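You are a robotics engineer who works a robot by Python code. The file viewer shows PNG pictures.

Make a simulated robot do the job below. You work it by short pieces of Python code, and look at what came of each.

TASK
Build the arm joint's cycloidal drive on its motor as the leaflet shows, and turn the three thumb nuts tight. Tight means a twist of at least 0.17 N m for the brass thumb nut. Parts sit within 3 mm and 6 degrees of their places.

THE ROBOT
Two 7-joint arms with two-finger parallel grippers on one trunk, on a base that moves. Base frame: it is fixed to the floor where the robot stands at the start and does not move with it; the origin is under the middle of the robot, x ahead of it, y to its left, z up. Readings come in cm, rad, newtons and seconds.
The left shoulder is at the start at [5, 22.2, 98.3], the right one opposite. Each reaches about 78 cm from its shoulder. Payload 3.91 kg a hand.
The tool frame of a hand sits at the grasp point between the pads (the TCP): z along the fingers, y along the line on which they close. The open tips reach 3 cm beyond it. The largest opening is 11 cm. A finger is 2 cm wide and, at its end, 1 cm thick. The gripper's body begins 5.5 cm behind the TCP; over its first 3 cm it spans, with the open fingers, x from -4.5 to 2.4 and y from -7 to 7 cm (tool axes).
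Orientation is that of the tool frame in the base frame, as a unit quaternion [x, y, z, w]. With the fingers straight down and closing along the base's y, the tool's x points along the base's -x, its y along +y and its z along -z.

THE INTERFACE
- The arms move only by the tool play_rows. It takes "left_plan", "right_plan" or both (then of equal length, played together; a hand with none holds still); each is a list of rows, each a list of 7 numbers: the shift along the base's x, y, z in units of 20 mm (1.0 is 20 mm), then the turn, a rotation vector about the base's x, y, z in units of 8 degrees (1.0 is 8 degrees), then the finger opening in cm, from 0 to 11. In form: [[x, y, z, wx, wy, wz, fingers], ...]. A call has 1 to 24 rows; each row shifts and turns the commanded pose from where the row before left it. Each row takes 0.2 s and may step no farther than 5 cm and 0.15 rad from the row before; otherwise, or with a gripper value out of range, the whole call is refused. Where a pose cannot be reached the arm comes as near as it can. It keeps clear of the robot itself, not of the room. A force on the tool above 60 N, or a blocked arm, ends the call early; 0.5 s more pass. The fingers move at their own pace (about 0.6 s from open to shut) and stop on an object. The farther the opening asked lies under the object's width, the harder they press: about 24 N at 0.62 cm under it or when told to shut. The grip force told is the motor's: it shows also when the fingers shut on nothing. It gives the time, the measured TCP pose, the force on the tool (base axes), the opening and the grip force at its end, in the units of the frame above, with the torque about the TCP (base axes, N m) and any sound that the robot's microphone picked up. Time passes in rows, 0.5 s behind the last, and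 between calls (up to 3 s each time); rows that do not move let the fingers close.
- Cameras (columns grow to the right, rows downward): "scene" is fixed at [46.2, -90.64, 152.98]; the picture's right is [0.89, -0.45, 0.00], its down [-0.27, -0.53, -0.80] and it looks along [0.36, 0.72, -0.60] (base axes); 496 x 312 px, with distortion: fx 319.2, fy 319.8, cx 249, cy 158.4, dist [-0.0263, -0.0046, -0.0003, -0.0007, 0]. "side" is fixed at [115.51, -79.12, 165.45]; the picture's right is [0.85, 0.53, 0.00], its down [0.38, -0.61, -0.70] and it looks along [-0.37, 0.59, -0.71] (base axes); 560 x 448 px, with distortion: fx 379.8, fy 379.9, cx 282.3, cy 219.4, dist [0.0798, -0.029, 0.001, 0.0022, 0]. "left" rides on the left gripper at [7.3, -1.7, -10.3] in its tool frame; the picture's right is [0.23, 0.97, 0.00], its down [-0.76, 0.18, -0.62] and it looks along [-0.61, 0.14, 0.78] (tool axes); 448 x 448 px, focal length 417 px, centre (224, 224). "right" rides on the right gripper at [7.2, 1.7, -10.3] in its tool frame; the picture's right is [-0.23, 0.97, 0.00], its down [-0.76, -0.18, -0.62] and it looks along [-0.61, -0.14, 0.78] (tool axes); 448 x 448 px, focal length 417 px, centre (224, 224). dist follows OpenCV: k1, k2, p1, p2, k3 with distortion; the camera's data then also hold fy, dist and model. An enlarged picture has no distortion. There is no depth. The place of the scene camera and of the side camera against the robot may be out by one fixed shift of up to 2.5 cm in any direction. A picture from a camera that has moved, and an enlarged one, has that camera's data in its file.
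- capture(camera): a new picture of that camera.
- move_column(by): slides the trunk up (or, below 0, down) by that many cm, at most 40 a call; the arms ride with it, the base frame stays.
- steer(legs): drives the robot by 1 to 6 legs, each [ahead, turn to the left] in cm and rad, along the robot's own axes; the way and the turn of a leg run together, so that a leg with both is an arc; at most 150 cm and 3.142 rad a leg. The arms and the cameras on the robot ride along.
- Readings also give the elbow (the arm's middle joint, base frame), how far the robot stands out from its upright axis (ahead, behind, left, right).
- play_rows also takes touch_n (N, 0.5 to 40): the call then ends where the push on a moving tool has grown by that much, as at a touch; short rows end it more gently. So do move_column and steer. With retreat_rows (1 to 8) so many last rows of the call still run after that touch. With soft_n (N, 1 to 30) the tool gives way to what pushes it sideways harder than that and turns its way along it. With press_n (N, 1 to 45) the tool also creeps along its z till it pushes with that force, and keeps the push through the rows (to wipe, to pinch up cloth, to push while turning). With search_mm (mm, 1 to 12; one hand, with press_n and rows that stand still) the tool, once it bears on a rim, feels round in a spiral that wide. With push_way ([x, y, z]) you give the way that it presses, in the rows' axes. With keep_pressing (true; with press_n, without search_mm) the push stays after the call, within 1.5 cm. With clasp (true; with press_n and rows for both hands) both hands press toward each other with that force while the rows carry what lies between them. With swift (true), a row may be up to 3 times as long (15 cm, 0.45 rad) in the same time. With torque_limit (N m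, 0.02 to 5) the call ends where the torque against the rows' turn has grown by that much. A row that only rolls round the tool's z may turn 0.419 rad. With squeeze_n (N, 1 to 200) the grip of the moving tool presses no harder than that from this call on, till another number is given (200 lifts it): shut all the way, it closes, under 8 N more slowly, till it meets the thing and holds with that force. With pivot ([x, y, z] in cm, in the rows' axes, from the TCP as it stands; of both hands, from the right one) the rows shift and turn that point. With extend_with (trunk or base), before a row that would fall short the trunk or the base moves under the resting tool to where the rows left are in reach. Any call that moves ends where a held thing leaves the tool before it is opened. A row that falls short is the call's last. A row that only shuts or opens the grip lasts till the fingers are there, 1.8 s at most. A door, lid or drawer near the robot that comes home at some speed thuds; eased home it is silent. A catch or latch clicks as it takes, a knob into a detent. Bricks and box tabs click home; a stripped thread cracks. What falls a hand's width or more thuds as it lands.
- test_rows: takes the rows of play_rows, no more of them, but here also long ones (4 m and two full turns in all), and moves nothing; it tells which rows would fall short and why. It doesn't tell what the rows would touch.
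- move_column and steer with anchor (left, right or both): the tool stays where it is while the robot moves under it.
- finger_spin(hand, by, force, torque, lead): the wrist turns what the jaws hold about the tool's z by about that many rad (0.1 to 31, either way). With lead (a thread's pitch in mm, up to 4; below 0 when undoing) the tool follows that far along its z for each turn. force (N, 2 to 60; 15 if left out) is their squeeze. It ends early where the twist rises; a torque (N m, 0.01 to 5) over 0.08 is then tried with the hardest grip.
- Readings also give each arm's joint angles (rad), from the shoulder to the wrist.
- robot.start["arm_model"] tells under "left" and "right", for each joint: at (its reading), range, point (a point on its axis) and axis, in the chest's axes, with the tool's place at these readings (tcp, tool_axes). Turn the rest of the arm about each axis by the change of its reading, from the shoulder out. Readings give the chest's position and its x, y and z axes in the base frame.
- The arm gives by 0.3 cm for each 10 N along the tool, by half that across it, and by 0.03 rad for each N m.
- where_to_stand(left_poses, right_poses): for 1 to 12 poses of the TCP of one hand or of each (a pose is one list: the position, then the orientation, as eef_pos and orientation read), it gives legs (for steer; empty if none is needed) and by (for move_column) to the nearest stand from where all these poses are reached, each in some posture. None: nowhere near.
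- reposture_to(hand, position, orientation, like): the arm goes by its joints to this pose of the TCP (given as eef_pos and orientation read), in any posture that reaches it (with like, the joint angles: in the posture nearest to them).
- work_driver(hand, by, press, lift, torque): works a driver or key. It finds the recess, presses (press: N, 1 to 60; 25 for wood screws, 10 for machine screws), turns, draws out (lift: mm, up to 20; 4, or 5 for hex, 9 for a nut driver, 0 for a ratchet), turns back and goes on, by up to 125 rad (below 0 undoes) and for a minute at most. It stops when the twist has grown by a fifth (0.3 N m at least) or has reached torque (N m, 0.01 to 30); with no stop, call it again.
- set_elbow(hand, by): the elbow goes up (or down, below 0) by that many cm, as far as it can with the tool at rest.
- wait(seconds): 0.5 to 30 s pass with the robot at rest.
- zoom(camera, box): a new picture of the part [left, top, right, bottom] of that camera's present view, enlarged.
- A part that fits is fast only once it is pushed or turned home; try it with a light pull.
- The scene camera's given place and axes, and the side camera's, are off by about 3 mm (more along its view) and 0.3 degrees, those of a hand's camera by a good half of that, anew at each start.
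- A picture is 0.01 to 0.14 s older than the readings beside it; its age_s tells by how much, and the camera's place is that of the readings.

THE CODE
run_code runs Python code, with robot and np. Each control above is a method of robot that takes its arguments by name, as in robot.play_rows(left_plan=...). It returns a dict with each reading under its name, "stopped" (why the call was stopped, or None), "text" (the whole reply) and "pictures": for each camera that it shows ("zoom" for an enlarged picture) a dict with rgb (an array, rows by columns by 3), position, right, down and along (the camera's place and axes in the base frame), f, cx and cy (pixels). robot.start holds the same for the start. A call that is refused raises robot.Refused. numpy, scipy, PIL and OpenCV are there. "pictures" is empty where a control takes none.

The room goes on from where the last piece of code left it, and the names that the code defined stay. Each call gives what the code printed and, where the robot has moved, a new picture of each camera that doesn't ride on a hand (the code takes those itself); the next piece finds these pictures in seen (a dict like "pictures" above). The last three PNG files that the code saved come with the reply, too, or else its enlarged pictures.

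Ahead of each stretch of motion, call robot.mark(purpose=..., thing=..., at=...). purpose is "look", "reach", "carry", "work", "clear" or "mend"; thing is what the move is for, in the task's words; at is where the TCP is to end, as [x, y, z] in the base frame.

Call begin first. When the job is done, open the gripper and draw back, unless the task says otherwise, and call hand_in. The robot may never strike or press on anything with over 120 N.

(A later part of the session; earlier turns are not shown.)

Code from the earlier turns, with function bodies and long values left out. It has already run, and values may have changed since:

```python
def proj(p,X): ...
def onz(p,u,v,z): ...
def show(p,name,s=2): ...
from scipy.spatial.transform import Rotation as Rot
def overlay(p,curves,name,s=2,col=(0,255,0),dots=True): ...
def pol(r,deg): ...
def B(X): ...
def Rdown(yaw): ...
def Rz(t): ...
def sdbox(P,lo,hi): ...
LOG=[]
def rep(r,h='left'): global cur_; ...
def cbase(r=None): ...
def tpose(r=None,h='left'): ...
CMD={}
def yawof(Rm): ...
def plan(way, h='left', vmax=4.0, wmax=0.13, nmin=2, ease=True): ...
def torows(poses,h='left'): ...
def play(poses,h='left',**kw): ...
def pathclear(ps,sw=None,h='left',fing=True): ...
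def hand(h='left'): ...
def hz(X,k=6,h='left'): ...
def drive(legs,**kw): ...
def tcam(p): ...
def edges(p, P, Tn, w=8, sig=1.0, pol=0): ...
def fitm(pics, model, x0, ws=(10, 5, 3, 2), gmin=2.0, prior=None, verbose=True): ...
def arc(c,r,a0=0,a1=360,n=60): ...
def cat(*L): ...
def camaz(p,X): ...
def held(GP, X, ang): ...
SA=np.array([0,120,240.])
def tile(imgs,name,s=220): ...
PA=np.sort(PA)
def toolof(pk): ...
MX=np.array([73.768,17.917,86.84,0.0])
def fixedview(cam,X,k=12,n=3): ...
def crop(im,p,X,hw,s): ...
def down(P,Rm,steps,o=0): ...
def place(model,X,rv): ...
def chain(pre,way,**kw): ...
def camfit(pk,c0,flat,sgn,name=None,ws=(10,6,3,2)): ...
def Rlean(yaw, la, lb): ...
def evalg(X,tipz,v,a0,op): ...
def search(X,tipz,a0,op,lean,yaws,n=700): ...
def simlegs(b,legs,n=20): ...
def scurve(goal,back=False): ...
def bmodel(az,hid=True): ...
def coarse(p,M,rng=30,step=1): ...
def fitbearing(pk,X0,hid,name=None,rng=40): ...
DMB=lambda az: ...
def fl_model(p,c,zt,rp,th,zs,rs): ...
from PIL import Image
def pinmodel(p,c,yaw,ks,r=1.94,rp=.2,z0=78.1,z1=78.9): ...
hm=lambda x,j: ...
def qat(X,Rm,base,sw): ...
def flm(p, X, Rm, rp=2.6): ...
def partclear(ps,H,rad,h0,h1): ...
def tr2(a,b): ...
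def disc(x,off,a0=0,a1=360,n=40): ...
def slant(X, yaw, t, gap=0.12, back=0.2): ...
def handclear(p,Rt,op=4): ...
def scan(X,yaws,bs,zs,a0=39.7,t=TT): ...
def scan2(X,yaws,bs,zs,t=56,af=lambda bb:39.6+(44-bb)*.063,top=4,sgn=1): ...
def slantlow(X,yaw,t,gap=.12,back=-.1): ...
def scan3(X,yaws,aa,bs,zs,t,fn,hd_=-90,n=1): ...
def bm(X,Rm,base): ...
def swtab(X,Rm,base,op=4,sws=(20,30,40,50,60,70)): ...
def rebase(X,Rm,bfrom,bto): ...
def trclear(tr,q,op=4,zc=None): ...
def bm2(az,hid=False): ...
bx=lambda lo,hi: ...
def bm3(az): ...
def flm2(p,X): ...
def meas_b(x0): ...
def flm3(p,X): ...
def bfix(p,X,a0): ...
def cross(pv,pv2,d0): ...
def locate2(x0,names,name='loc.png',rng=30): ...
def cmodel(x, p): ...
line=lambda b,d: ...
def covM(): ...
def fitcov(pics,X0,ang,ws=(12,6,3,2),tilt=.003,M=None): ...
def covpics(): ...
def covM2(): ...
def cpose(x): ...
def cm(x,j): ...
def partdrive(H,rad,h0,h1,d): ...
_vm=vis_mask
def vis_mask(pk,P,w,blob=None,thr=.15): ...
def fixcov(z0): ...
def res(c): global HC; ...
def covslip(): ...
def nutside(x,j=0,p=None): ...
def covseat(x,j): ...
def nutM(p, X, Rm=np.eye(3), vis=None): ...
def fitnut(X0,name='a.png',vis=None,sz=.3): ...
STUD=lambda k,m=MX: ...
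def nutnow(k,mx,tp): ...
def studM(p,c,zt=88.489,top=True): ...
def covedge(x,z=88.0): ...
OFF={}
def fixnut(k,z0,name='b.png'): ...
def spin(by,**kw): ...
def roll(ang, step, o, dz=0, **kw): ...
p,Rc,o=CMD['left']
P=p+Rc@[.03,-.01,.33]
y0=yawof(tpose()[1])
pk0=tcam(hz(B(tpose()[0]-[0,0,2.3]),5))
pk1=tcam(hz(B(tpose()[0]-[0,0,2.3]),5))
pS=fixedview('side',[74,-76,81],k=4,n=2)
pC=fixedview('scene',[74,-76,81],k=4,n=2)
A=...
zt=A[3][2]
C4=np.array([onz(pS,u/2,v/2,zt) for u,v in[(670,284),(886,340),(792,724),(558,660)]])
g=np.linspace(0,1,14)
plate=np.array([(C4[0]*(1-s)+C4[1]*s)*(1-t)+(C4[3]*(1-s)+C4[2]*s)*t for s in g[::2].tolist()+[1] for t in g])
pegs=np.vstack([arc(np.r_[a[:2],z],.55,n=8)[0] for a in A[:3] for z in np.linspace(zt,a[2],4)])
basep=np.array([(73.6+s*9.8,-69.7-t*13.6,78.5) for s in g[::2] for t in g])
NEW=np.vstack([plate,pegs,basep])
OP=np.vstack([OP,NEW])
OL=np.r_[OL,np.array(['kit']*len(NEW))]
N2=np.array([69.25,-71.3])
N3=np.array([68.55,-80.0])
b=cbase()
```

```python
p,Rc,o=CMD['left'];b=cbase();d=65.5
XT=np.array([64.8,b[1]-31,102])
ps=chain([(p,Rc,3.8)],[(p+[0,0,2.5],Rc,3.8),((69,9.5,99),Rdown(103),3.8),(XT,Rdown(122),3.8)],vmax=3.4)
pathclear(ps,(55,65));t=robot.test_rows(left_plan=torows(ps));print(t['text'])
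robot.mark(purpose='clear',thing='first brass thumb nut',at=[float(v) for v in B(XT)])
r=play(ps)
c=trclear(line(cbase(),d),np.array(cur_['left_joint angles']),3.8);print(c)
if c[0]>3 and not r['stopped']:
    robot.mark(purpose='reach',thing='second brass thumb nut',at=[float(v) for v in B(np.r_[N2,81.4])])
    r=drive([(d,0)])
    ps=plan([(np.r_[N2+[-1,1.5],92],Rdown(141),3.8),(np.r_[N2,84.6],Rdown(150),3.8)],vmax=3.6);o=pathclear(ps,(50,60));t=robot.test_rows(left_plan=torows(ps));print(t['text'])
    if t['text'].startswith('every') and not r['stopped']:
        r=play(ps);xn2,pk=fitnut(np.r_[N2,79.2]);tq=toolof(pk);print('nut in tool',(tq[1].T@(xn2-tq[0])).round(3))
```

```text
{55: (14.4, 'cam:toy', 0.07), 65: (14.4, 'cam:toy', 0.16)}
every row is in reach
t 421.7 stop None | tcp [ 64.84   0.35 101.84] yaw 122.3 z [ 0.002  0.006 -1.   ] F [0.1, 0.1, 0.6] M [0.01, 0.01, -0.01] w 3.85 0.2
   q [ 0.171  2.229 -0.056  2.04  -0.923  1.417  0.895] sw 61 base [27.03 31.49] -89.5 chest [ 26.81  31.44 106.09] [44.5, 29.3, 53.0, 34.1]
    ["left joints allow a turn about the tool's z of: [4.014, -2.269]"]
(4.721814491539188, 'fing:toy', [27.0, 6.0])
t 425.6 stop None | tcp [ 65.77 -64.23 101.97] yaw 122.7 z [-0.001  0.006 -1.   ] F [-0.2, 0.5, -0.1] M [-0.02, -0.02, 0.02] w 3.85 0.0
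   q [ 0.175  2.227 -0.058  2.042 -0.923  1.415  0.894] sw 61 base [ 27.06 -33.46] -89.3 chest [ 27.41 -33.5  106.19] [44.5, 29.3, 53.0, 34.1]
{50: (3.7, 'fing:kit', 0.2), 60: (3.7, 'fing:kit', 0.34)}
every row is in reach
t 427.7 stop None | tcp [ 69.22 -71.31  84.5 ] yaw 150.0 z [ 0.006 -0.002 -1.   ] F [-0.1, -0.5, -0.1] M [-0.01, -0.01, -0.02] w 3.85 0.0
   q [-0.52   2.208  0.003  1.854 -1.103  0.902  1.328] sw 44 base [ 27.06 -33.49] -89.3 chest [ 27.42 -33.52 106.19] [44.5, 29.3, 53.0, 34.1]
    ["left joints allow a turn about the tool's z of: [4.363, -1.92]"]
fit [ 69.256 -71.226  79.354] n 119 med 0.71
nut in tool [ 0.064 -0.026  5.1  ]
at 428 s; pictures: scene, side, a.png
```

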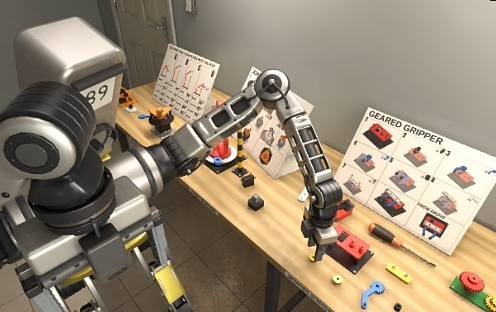

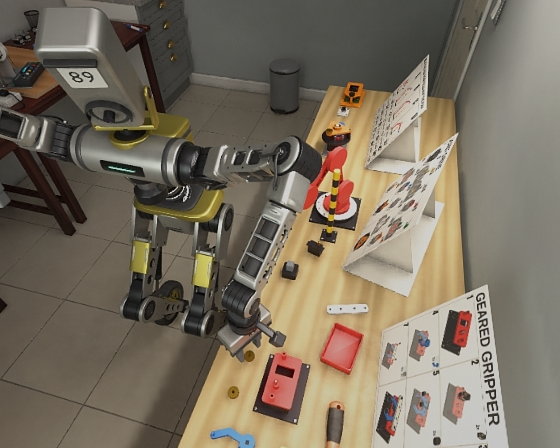

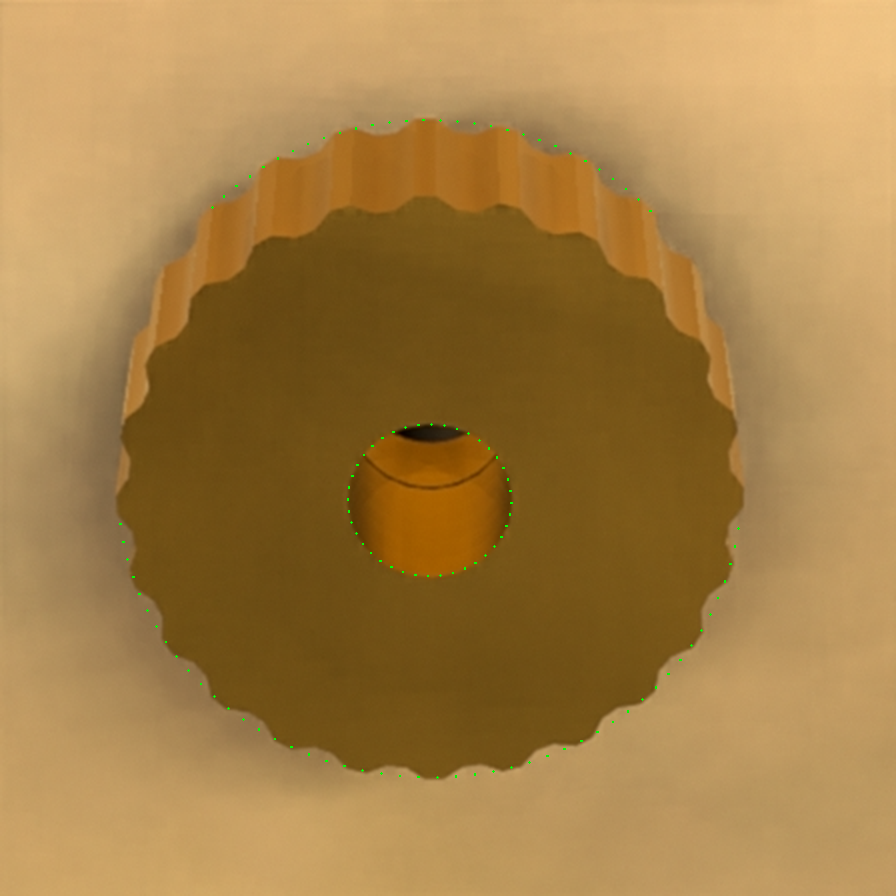

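```python
def level(tq):
    # commanded rotation that sets the measured tool axis upright
    z=tq[1][:,2];return Rot.from_rotvec(np.cross(z,[0,0,-1.])).as_matrix()@CMD['left'][1]
def overnut(xn,tq,zt):
    o=np.array(pk['position']);X=o+(xn-o)*(zt-o[2])/(xn[2]-o[2]);return CMD['left'][0]+(X+[0,0,2.14]-tq[0])
G=overnut(xn2,tq,79.3)
r=play(plan([(G,level(tq),3.85)],vmax=1.6))
xn2,pk=fitnut(xn2);tq=toolof(pk);print('nut in tool',(tq[1].T@(xn2-tq[0])).round(3))
```

```text
t 428.9 stop None | tcp [ 69.2  -71.36  81.56] yaw 149.9 z [-0.     0.004 -1.   ] F [0.1, -0.6, 0.0] M [0.0, 0.02, 0.0] w 3.85 0.0
   q [-0.628  2.203  0.03   1.829 -1.124  0.838  1.333] sw 43 base [ 27.06 -33.49] -89.3 chest [ 27.41 -33.52 106.19] [44.5, 29.3, 53.1, 34.1]
    ["left joints allow a turn about the tool's z of: [4.363, -2.094]"]
fit [ 69.219 -71.265  79.339] n 119 med 0.77
nut in tool [ 0.013 -0.062  2.258]
at 429 s; pictures: scene, side, a.png
```

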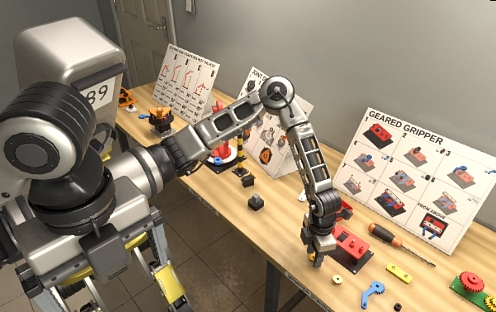

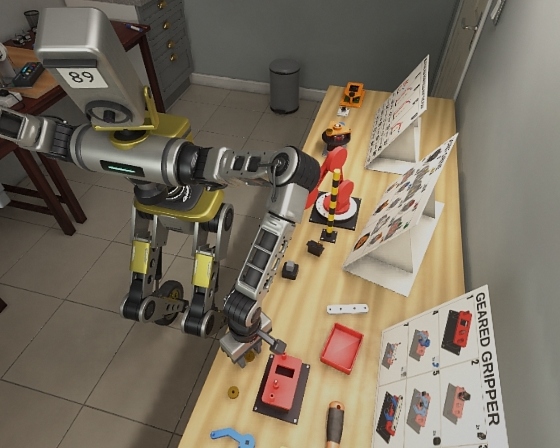

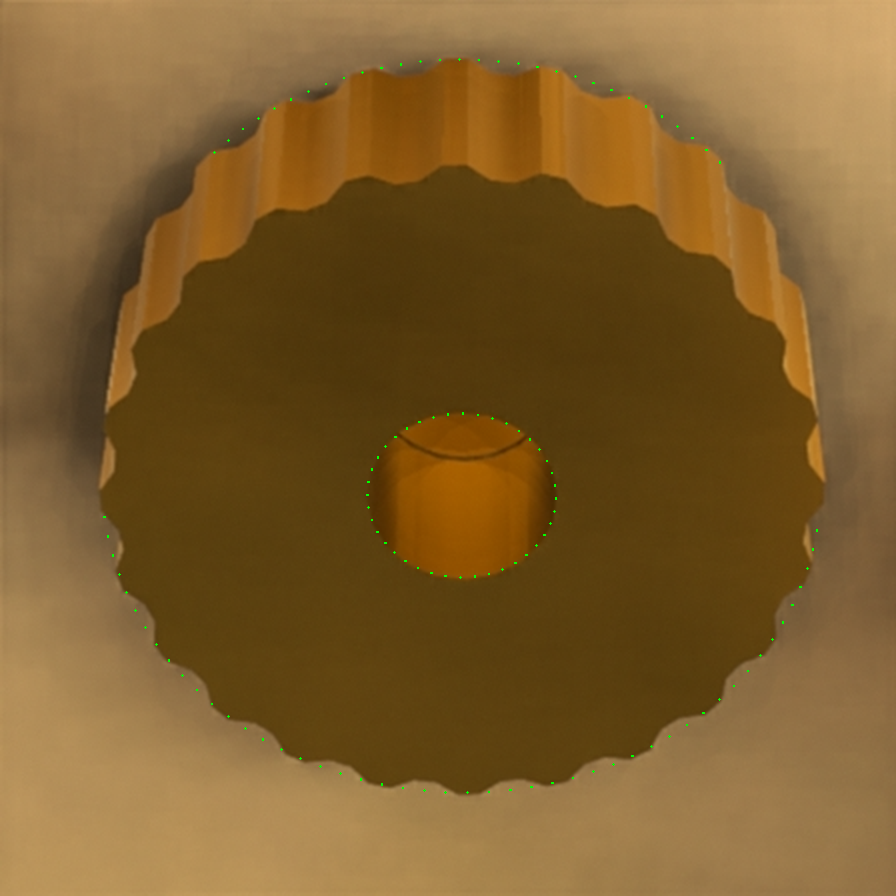

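```python
def flute(c,a0,a1,ph,n,r0=1.226,am=.026):
    t=np.radians(np.linspace(a0,a1,n));f=lambda t:np.stack([c[0]+(r0+am*np.cos(24*t-ph))*np.cos(t),c[1]+(r0+am*np.cos(24*t-ph))*np.sin(t),c[2]+0*t],1)
    P=f(t);Tn=f(t+1e-4)-P;return P,Tn/np.linalg.norm(Tn,axis=1)[:,None]
def nutM2(p,x,vis=None):
    az=camaz(p,x[:2]);w=130 if vis else 98
    return cat(arc(x[:3],x[4],n=40),flute(x[:3],az+w,az+360-w,x[3],130),flute(x[:3],az-65,az+65,x[3],90),flute(x[:3]-[0,0,.8],az-45,az+45,x[3],60))
def fitnut2(X0,name='a.png',vis=None,pk=None):
    pk=pk or tcam(hz(B(X0-[0,0,.3]),5));X1=onz(pk,*(proj(pk,X0)+coarse(pk,nutM(pk,X0,vis=vis),70)),X0[2])
    x=fitm([pk],lambda x,j:nutM(pk,x,vis=vis),X1,ws=(8,5,4),prior=lambda x:np.r_[(x[2]-X0[2])/.3],verbose=False)
    def sc(ph):
        M=nutM2(pk,np.r_[x,ph,.322],vis);E=edges(pk,*M,w=6);return np.std((((proj(pk,M[0])-E[0])*E[1]).sum(1))[40:])
    ph=min(np.linspace(0,6.28,16,endpoint=False),key=sc)
    x=fitm([pk],lambda x,j:nutM2(pk,x,vis),np.r_[x,ph,.322],ws=(5,3,2),gmin=1);overlay(pk,[nutM2(pk,x,vis)[0]],name);tq=toolof(pk);print('nut in tool',(tq[1].T@(x[:3]-tq[0])).round(3));return x,pk
x_,pk=fitnut2(xn2,pk=pk)
x1_,_=fitnut2(tpose(LOG[-4])[0]*0+np.r_[71.33,13.75,89.41],'b.png',True,pk1)
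```

```text
fit [ 69.135 -71.237  79.189 181.788   0.327] n 320 med 0.25
nut in tool [-0.073 -0.044  2.408]
fit [71.334 13.793 89.373  5.593  0.328] n 320 med 0.24
nut in tool [-0.005  0.008  2.199]
at 429 s; pictures: a.png, b.png
```

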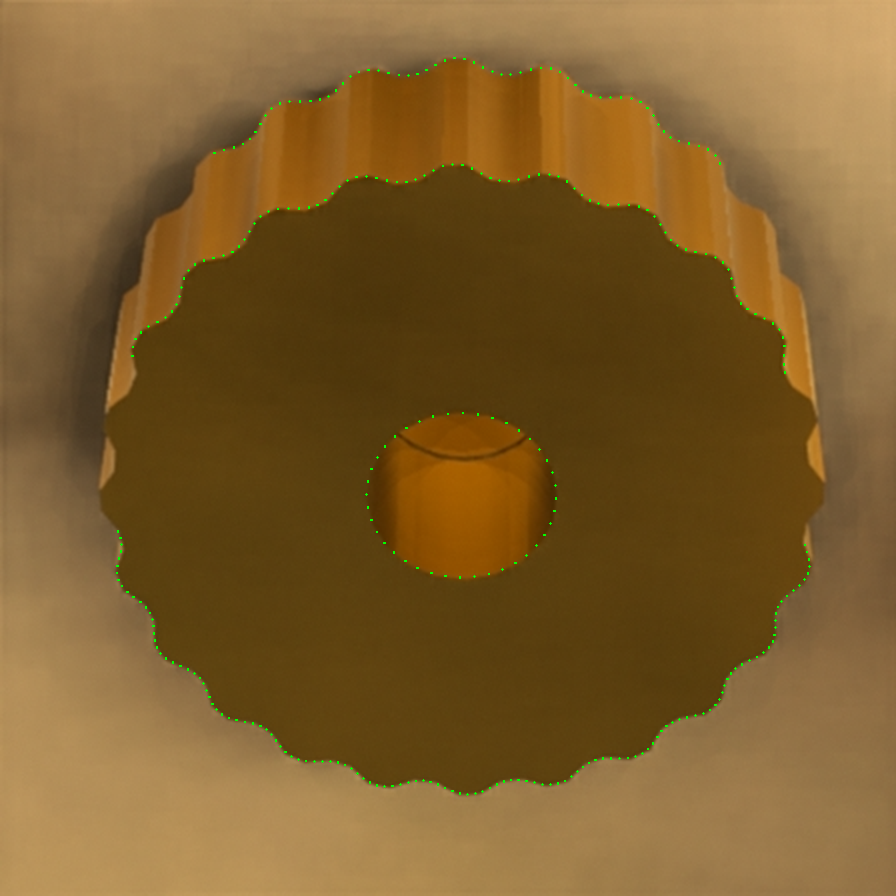

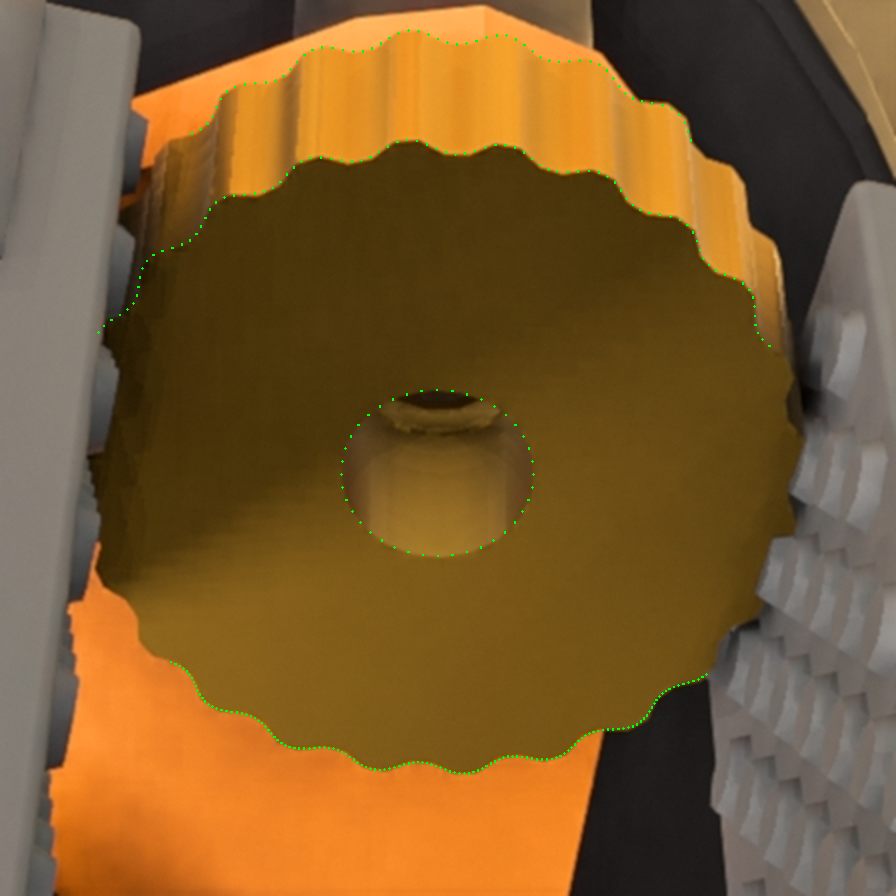

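```python
p,Rc,o=CMD['left'];P=p+Rc@[-.065,-.045,.23]
r=play([(P,Rc,3.3),(P,Rc,0)],squeeze_n=20)
x_,pk=fitnut2(x_[:3],vis=True);GP=toolof(pk);HN=held(GP,x_[:3],0)
b=cbase();XT=np.array([65.3,b[1]-29,102]);d=-76
ps=plan([(P+[-.2,0,4],Rc,0),(np.r_[N2+[-2,3.5],93],Rdown(175),0),(XT,Rdown(205),0)],vmax=3.6,wmax=.14);pathclear([(a,b_,2.4) for a,b_,c in ps],(50,60));t=robot.test_rows(left_plan=torows(ps));print(t['text'],len(ps))
print(trclear(line(b,d),qat(XT,Rdown(205),b,58),2.4))
S0=STUD(0,np.r_[73.72,17.85,86.9,0])
for y in(225,235,245):swtab(S0+[0,0,3.5],Rdown(y),(26.5,42.5,b[2],106),2.4,(50,60,70));print(qat(S0+[0,0,3.5],Rdown(y),(26.5,42.5,b[2],106),60).round(2))
```

```text
t 429.8 stop None | tcp [ 69.11 -71.3   81.32] yaw 149.9 z [-0.     0.004 -1.   ] F [-0.6, 0.6, 0.8] M [0.03, 0.0, 0.01] w 2.42 18.5
   q [-0.635  2.203  0.03   1.829 -1.127  0.831  1.337] sw 42 base [ 27.06 -33.49] -89.3 chest [ 27.41 -33.52 106.19] [44.5, 29.3, 53.0, 34.1]
    ["left joints allow a turn about the tool's z of: [4.363, -2.094]"]
fit [ 69.107 -71.171  79.235   5.777   0.327] n 320 med 0.26
nut in tool [-0.018  0.009  2.146]
{50: (2.5, 'fing:kit', 0.15), 60: (2.5, 'fing:kit', 0.3)}
every row is in reach 10
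(6.017292302165167, 'fing:tip', [27.0, 4.0])
[78.4 17.8 92.1] 50:0.30/10.0fing:P 60:0.40/10.0fing:P 70:0.49/10.0fing:P
[ 0.53  2.17 -0.82  1.95 -1.15  1.22  2.26]
[78.4 17.8 92.1] 50:0.30/9.9fing:P 60:0.40/9.9fing:P 70:0.49/9.9fing:P
[ 0.53  2.17 -0.82  1.95 -1.15  1.22  2.44]
[78.4 17.8 92.1] 50:0.30/9.8fing:P 60:0.39/9.8fing:P 70:0.33/9.8fing:P
[ 0.53  2.17 -0.82  1.95 -1.15  1.22  2.61]
at 430 s; pictures: scene, side, a.png
```

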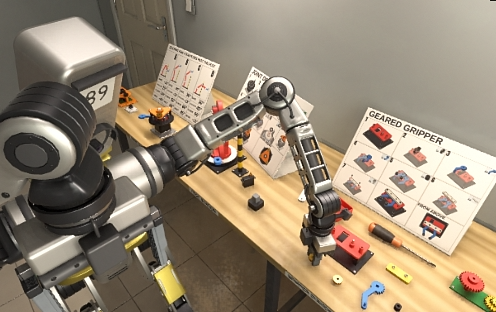

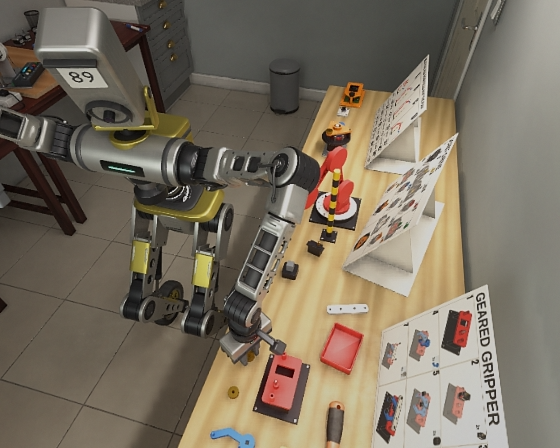

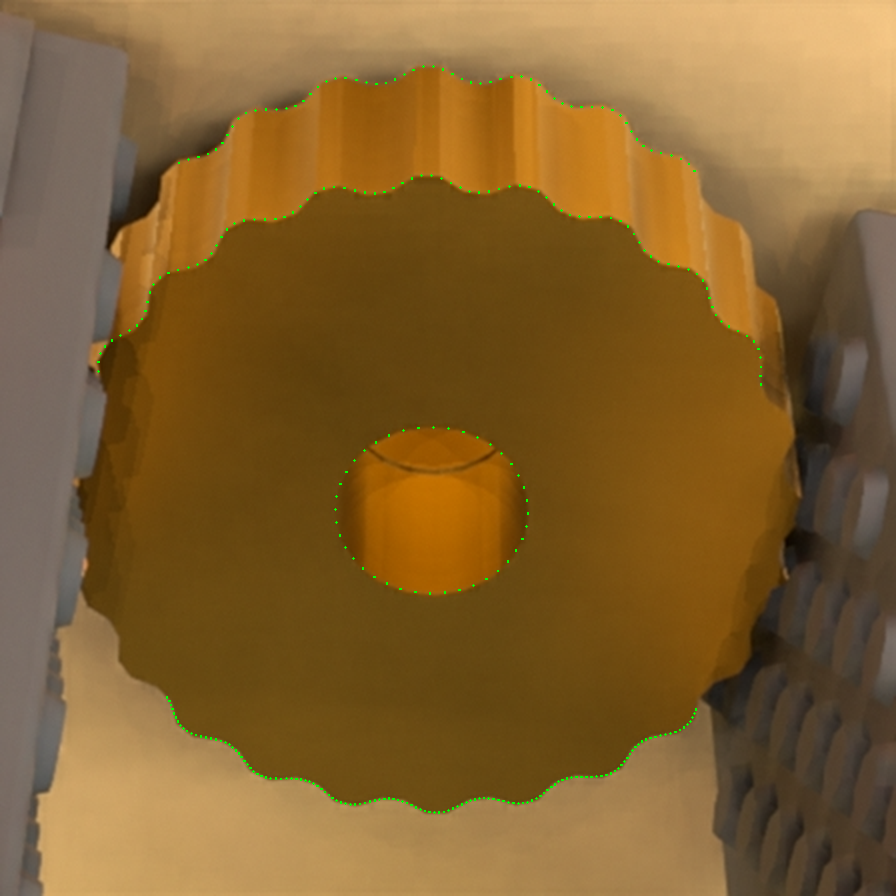

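```python
robot.mark(purpose='carry',thing='second brass thumb nut',at=[float(v) for v in B(S0+[0,0,3.4])])
r=play(ps)
c=trclear(line(cbase(),d),np.array(cur_['left_joint angles']),2.4);print(c)
if c[0]>3 and not r['stopped']:
    r=drive([(d,0)])
    Ph=S0+[0,0,3.45+.65]
    ps=plan([((74,16.6,98),Rdown(233),0),(Ph+[-.3,0,1.6],Rdown(244),0),(Ph,Rdown(245),0)],vmax=3.2,wmax=.14);pathclear([(a,b_,2.4) for a,b_,c in ps],(55,65));t=robot.test_rows(left_plan=torows(ps));print(t['text'],[np.round(a[0],1).tolist() for a in ps])
    if t['text'].startswith('every') and not r['stopped']:
        r=play(ps);X=fixnut(0,1.95);show(tcam(hand()),'a.png',2)
```

```text
t 432.3 stop None | tcp [ 65.26 -62.57 102.02] yaw -155.2 z [-0.004 -0.    -1.   ] F [-0.4, -0.3, -0.5] M [0.01, 0.0, 0.06] w 2.4 18.4
   q [ 0.257  2.307 -0.154  2.107 -0.866  1.358  2.292] sw 57 base [ 27.06 -33.49] -89.3 chest [ 27.42 -33.53 106.15] [44.5, 29.3, 51.6, 34.0]
    ["left joints allow a turn about the tool's z of: [5.585, -0.873]"]
(6.0199448335149155, 'fing:tip', [27.0, 4.0])
t 436.4 stop None | tcp [ 64.23  13.18 101.95] yaw -155.3 z [-0.004 -0.    -1.   ] F [0.3, 0.1, -0.1] M [0.01, -0.04, 0.03] w 2.4 18.4
   q [ 0.257  2.309 -0.154  2.107 -0.866  1.356  2.29 ] sw 57 base [26.41 42.25] -89.5 chest [ 26.39  42.22 106.08] [44.5, 29.3, 51.5, 34.1]
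{55: (10.1, 'fing:P', 0.22), 65: (10.1, 'fing:P', 0.35)}
every row is in reach [[65.3, 13.6, 101.7], [67.5, 14.4, 101.2], [70.0, 15.3, 100.2], [72.4, 16.1, 98.9], [74.8, 16.9, 97.5], [77.2, 17.6, 95.7], [78.2, 17.8, 93.8], [78.4, 17.8, 92.6]]
t 438.8 stop None | tcp [78.52 18.04 92.69] yaw -115.1 z [ 0.002 -0.005 -1.   ] F [0.1, 0.2, -0.4] M [0.01, 0.03, 0.04] w 2.4 18.4
   q [ 0.375  2.29  -0.796  1.96  -1.009  1.091  2.52 ] sw 50 base [26.41 42.29] -89.5 chest [ 26.52  42.37 106.1 ] [44.5, 29.3, 57.8, 34.0]
    ["left joints allow a turn about the tool's z of: [5.585, -0.698]"]
  on plane [0.052 0.269]
  on plane [0.092 0.301]
fixed: nut top - stud top [0.055 0.223 1.985] [0.006 0.006]
at 439 s; pictures: scene, side, b.png, a.png
```

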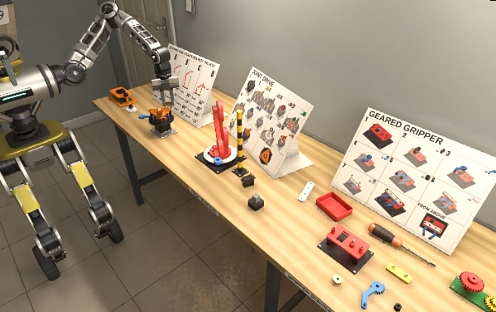

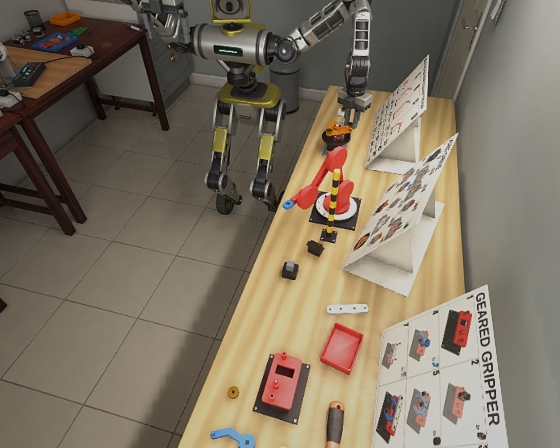

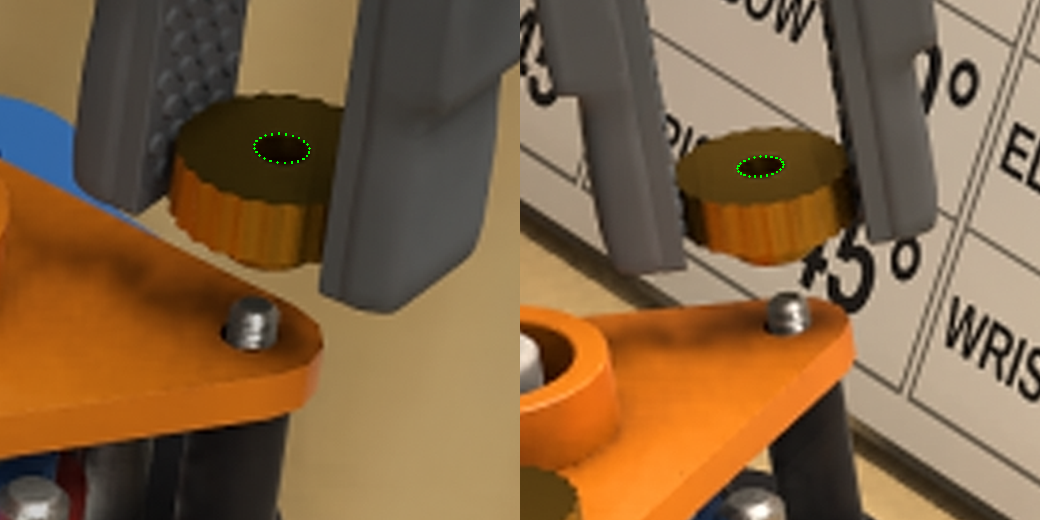

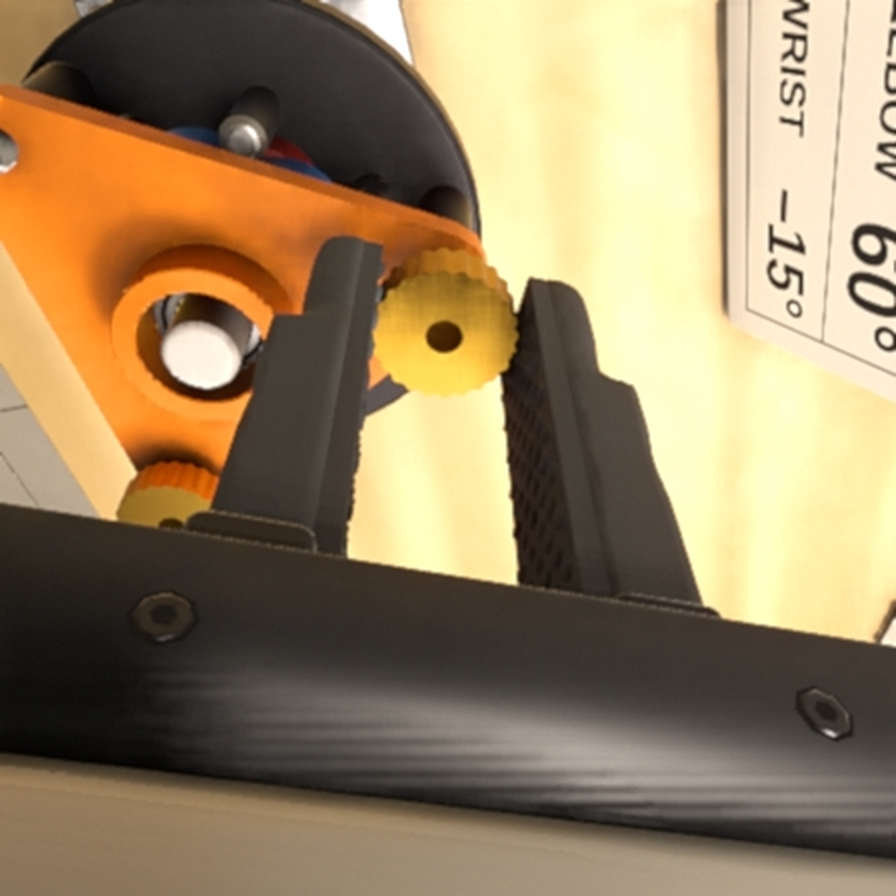

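```python
p,Rc,o=CMD['left']
Rn=Rot.from_rotvec(.5*np.cross(tpose()[1][:,2],[0,0,-1.])).as_matrix()@Rc
P=p+Rc@HN[0]-X+[0,0,1.47]-Rn@HN[0]
r=play(plan([(P,Rn,0)],vmax=.4));X=fixnut(0,1.47)
```

```text
t 439.5 stop None | tcp [78.45 17.68 92.12] yaw -115.1 z [-0.003  0.001 -1.   ] F [-0.4, 1.5, -0.1] M [0.03, -0.01, 0.02] w 2.4 18.3
   q [ 0.358  2.272 -0.787  1.948 -1.012  1.091  2.525] sw 50 base [26.41 42.29] -89.5 chest [ 26.53  42.36 106.1 ] [44.5, 29.3, 57.8, 34.0]
    ["left joints allow a turn about the tool's z of: [5.585, -0.698]"]
  on plane [0.04  0.034]
  on plane [0.157 0.162]
fixed: nut top - stud top [ 0.047 -0.072  1.567] [0.028 0.028]
at 440 s; pictures: scene, side, b.png
```

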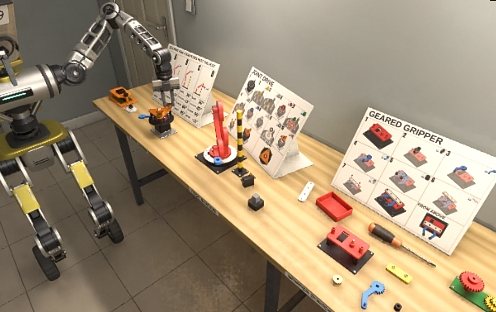

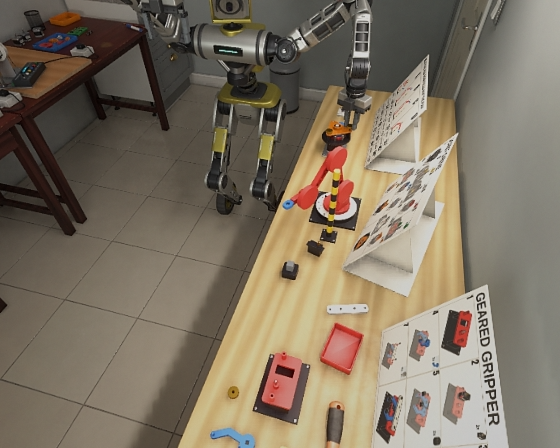

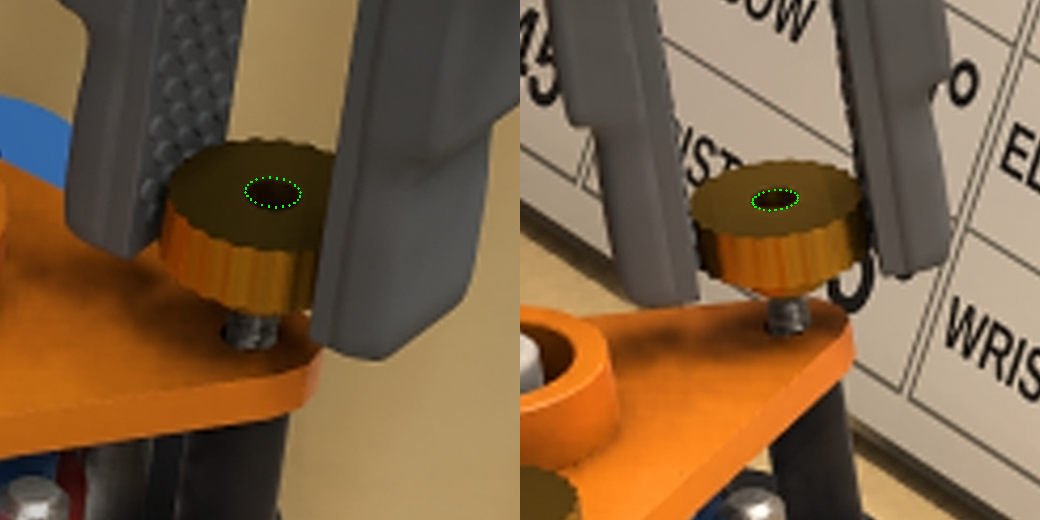

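```python
X=fixnut(0,1.5);X=fixnut(0,1.5)
```

```text
on plane [ 0.044 -0.015]
  on plane [0.129 0.108]
fixed: nut top - stud top [ 0.047 -0.072  1.567] [0.028 0.028]
  on plane [ 0.044 -0.015]
  on plane [0.129 0.108]
fixed: nut top - stud top [ 0.047 -0.071  1.566] [0.028 0.028]
at 440 s; pictures: b.png
```

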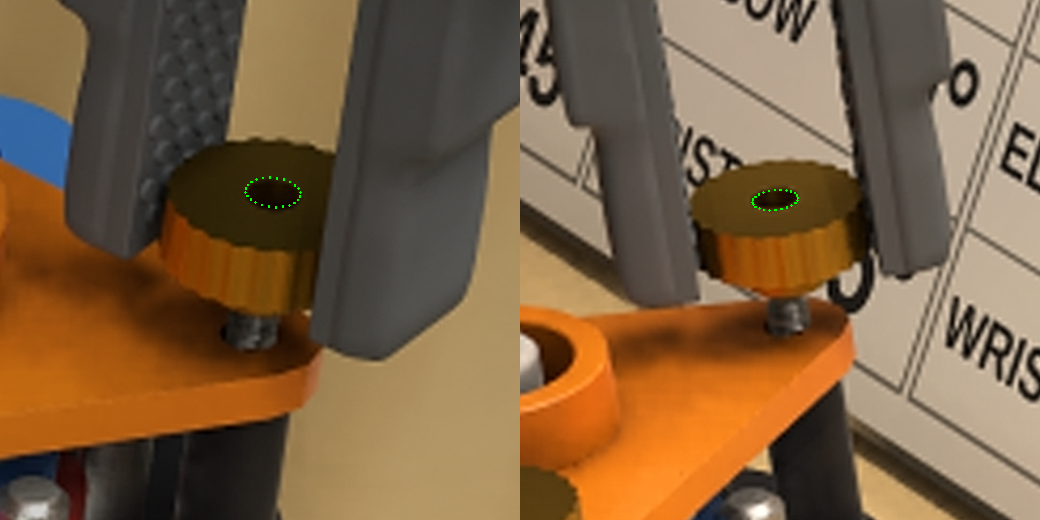

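```python
def fixnut2(k,X0,name='b.png'):
    S=STUD(k);PP=[fixedview(c,S+[0,0,1],k=22,n=4) for c in('side','scene')];O=[np.r_[OFF[c],0] for c in('side','scene')];tp,Rm=tpose();w=cur_['left_gripper_width']
    def full(x,j):
        c=S+O[j]+x;az=camaz(PP[j],c);L=[arc(c,1.228,az+95,az+265,50),arc(c,1.228,az-85,az+85,50),arc(c-[0,0,.8],1.228,az-85,az-30,16),arc(c-[0,0,.8],1.228,az+30,az+85,16),arc(c,.327,n=20)]
        return cat(*L)
    def vis(j):
        P=full(X0,j)[0];o=np.array(PP[j]['position']);u=(o-P)/np.linalg.norm(o-P,axis=1)[:,None];Q=(P[:,None]+np.linspace(0,6,40)[None,:,None]*u[:,None]).reshape(-1,3)-(S+O[j]+X0);Q=Q@Rm+[0,0,2.15]
        return np.minimum(sdbox(Q,(-1,w/2,-6),(1,w/2+1.5,3)),sdbox(Q,(-1,-w/2-1.5,-6),(1,-w/2,3))).reshape(len(P),-1).min(1)>.1
    V=[vis(0),vis(1)];m=lambda x,j:tuple(a[V[j]] for a in full(x,j))
    x=fitm(PP,m,X0,ws=(4,3,2),gmin=.6,verbose=False);print('outline: nut top - stud top',x.round(3))
    tile([crop(overlay(p,[m(x,j)[0]],None),p,S+O[j]+[0,0,.6],260,2) for j,p in enumerate(PP)],name,520);return x
X=fixnut2(0,X)
```

```text
outline: nut top - stud top [ 0.038 -0.187  1.619]
at 440 s; pictures: b.png
```

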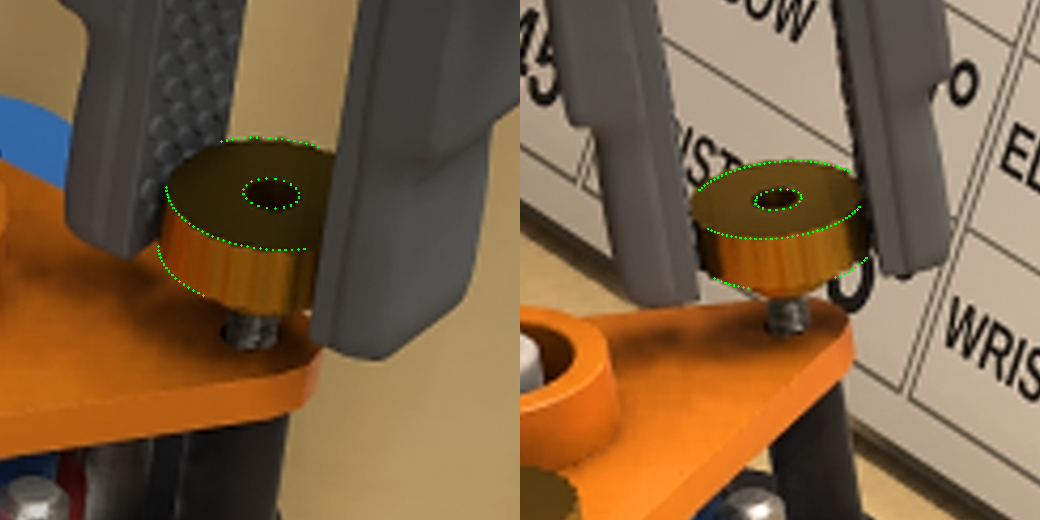

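```python
COV=np.array([-.03,.006,88.005-MX[2]])
def covmask(pk,P,x,thr=.12):
    # points not hidden by the seated cover, its boss, the standoffs or the nuts
    o=np.array(pk['position']);S=(o+(P-o)[:,None]*np.linspace(.5,.992,160)[None,:,None])-x[:3]-COV;r=np.hypot(S[...,0],S[...,1])
    d=np.maximum(np.max([S[...,:2]@pol(1,60+120*k)-3.27 for k in range(3)]+[r-5.65],0),np.maximum(S[...,2],-.6-S[...,2]))
    for k in range(3):
        rr=np.linalg.norm(S[...,:2]-pol(4.7,SA[k]),axis=-1);d=np.minimum(d,np.maximum(rr-.62,S[...,2]));d=np.minimum(d,np.maximum(rr-1.25,np.maximum(S[...,2]-1.8,.4-S[...,2])))
    return d.min(1)>thr
def locate3(x0,name='a.png'):
    pw=tcam(hand());w=cur_['left_gripper_width'];blob=(HN,1.3,-1.3,0)
    rim=arc((0,0,84.573-86.839),5.513,n=200);mk=_vm(pw,rim[0]+x0[:3],w,blob,.25)&covmask(pw,rim[0]+x0[:3],x0);rim=(rim[0][mk],rim[1][mk])
    pb=tcam(hz(B(x0[:3]+COV+[0,0,1.07]),3.5));bo=arc(COV+[0,0,1.067],1.236,n=90);mk=_vm(pb,bo[0]+x0[:3],w,blob,.2);bo=(bo[0][mk],bo[1][mk])
    PP=[pw,pb];MM=[rim,bo]
    for k in range(7):
        a=arc(np.r_[pol(3.3,PA[k]),0],.224,n=30);u=proj(pw,a[0]+x0[:3])
        if covmask(pw,a[0]+x0[:3],x0,.01).all() and _vm(pw,a[0]+x0[:3],w,blob,.02).all() and u.min()>8 and u.max()<440:PP.append(tcam(hz(B(x0[:3]+a[0].mean(0)),3)));MM.append(a)
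    x=fitm(PP[:2],lambda x,j:place(MM[j],x,[0,0,0]),x0[:3],ws=(12,7,4,2),verbose=False,prior=lambda x:np.r_[(x[2]-x0[2])/.15])
    x=fitm(PP,lambda x,j:place(MM[j],x,[0,0,0]),x,ws=(3,2,1.5),prior=lambda x:np.r_[(x[2]-x0[2])/.15])
    tile([overlay(p,[M[0]+x],None) for p,M in zip(PP,MM)],name,520);return np.r_[x,0],toolof(pw)
mx,tp=locate3(np.r_[73.72,17.85,86.9,0]);d=nutnow(0,mx,tp)
```

```text
fit [73.662 17.849 86.78 ] n 137 med 0.48
nut bottom - stud top [ 0.078 -0.145  0.253] tool z [-0.003  0.002 -1.   ]
at 440 s; pictures: a.png
```

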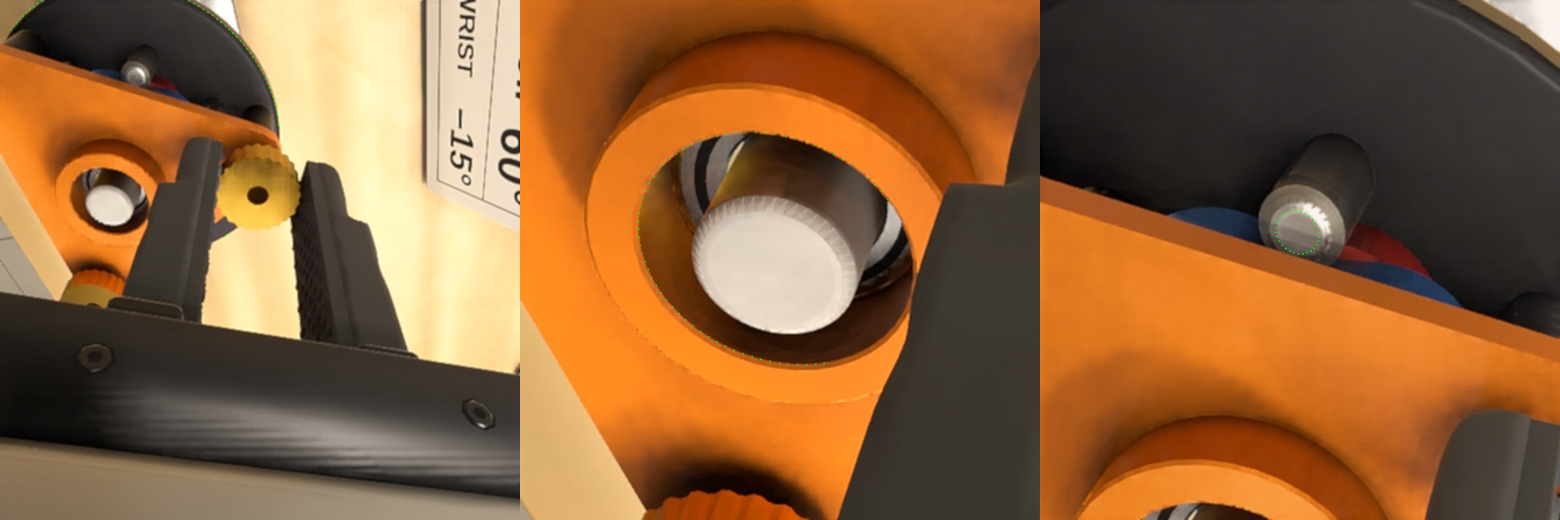

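```python
p,Rc,o=CMD['left']
r=play([(p-[.05,-.14,.14],Rc,0)])
mx,tp=locate3(mx);d=nutnow(0,mx,tp);X=fixnut2(0,np.r_[0,0,1.45])
```

```text
t 440.2 stop None | tcp [78.34 17.84 91.99] yaw -115.1 z [-0.004  0.    -1.   ] F [-0.2, -1.1, -0.5] M [-0.03, 0.03, 0.0] w 2.4 18.4
   q [ 0.361  2.274 -0.796  1.955 -1.014  1.082  2.525] sw 49 base [26.41 42.29] -89.5 chest [ 26.52  42.36 106.1 ] [44.5, 29.3, 57.8, 34.0]
    ["left joints allow a turn about the tool's z of: [5.585, -0.698]"]
fit [73.619 17.818 86.837] n 139 med 0.42
nut bottom - stud top [ 0.03  -0.003  0.078] tool z [-0.004  0.    -1.   ]
outline: nut top - stud top [0.008 0.028 1.361]
at 440 s; pictures: scene, side, a.png, b.png
```

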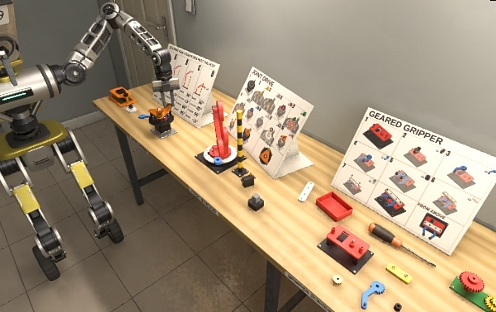

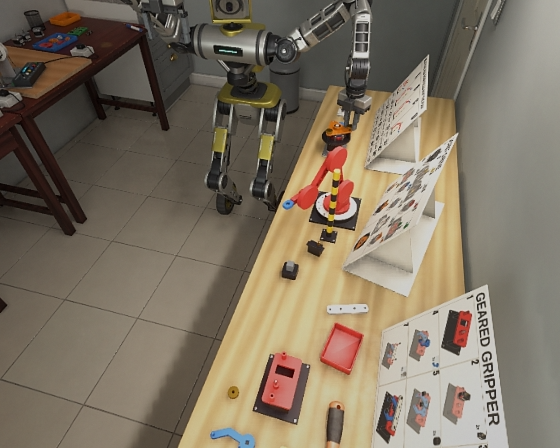

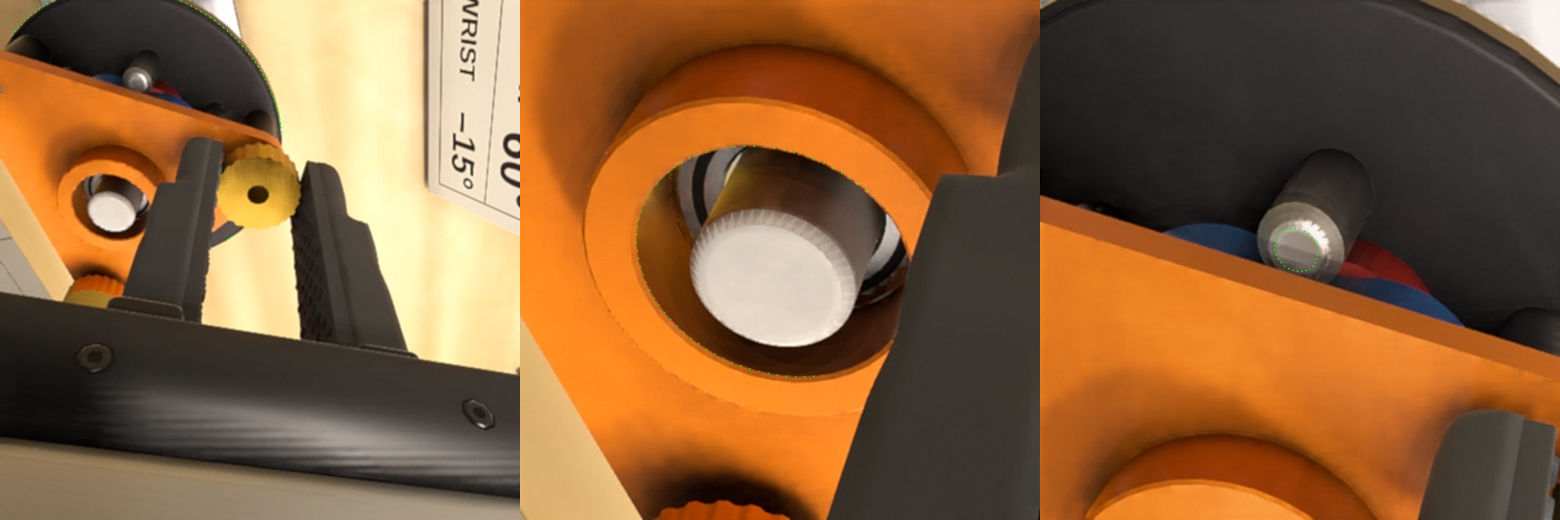

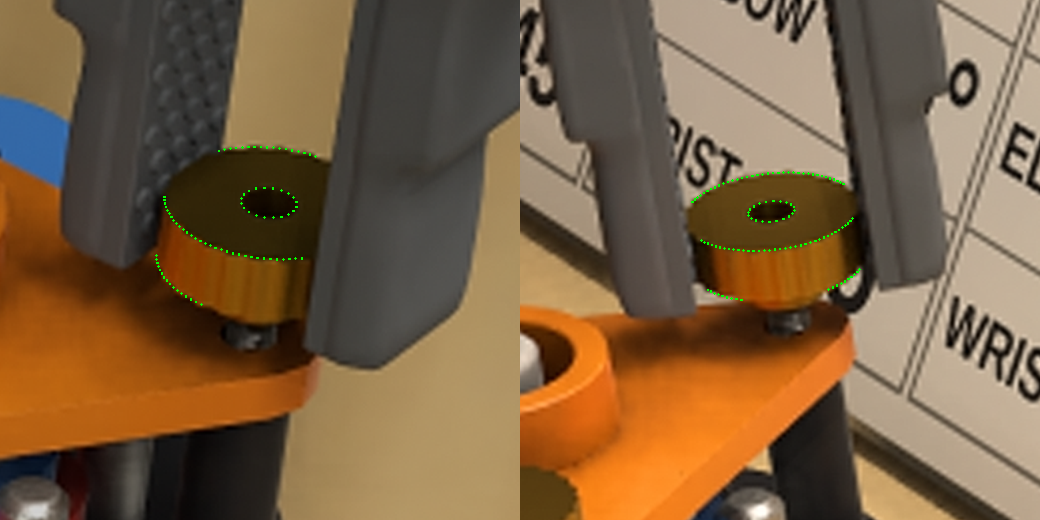

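```python
p,Rc,o=CMD['left']
r=play(down(p-[0.01,0.01,.06],Rc,[.06,.06,.06,.06,.06,.06]),touch_n=3)
X=fixnut2(0,np.r_[0,0,1.22])
if r['stopped'] and abs(X[2]-1.21)<.08 and np.hypot(*X[:2])<.08:
    robot.mark(purpose='work',thing='second brass thumb nut',at=[float(v) for v in B(tpose()[0]-[0,0,.39])])
    p,Rc,o=CMD['left'];print(CMD['left'][0],tpose()[0])
    try:
        r=play(roll(5.0,.418,0,dz=.1),torque_limit=.13,squeeze_n=12)
    except robot.Refused as e:
        print('refused',e)
```

```text
t 441.3 stop stopped in row 3 (left hand): the force on the tool changed by as much as was asked; the commanded pose now lies on the row's line, as far along as the tool got | tcp [78.27 17.77 91.9 ] yaw -115.1 z [-0.004  0.    -1.   ] F [0.1, -0.5, 0.7] M [-0.01, -0.04, 0.0] w 2.4 18.6
   q [ 0.358  2.272 -0.794  1.953 -1.018  1.08   2.527] sw 49 base [26.41 42.29] -89.5 chest [ 26.52  42.37 106.1 ] [44.5, 29.3, 57.8, 34.1]
    ["left joints allow a turn about the tool's z of: [5.585, -0.698]", "stopped in row 3 (left hand): the force on the tool changed by as much as was asked; the commanded pose now lies on the row's line, as far along as the tool got"]
outline: nut top - stud top [0.011 0.003 1.232]
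[78.275 17.767 91.9  ] [78.275 17.767 91.9  ]
t 444.2 stop None | tcp [78.31 17.78 91.75] yaw -41.7 z [ 0.001  0.006 -1.   ] F [2.1, 1.5, -0.3] M [-0.03, -0.07, 0.05] w 2.41 12.4
   q [ 0.927  2.011 -1.002  1.955 -1.34   1.456 -2.302] sw 77 base [26.41 42.29] -89.5 chest [ 26.39  42.33 106.27] [44.5, 29.3, 57.2, 34.1]
    ["left joints allow a turn about the tool's z of: [0.698, -5.76]"]
at 444 s; pictures: scene, side, b.png
```

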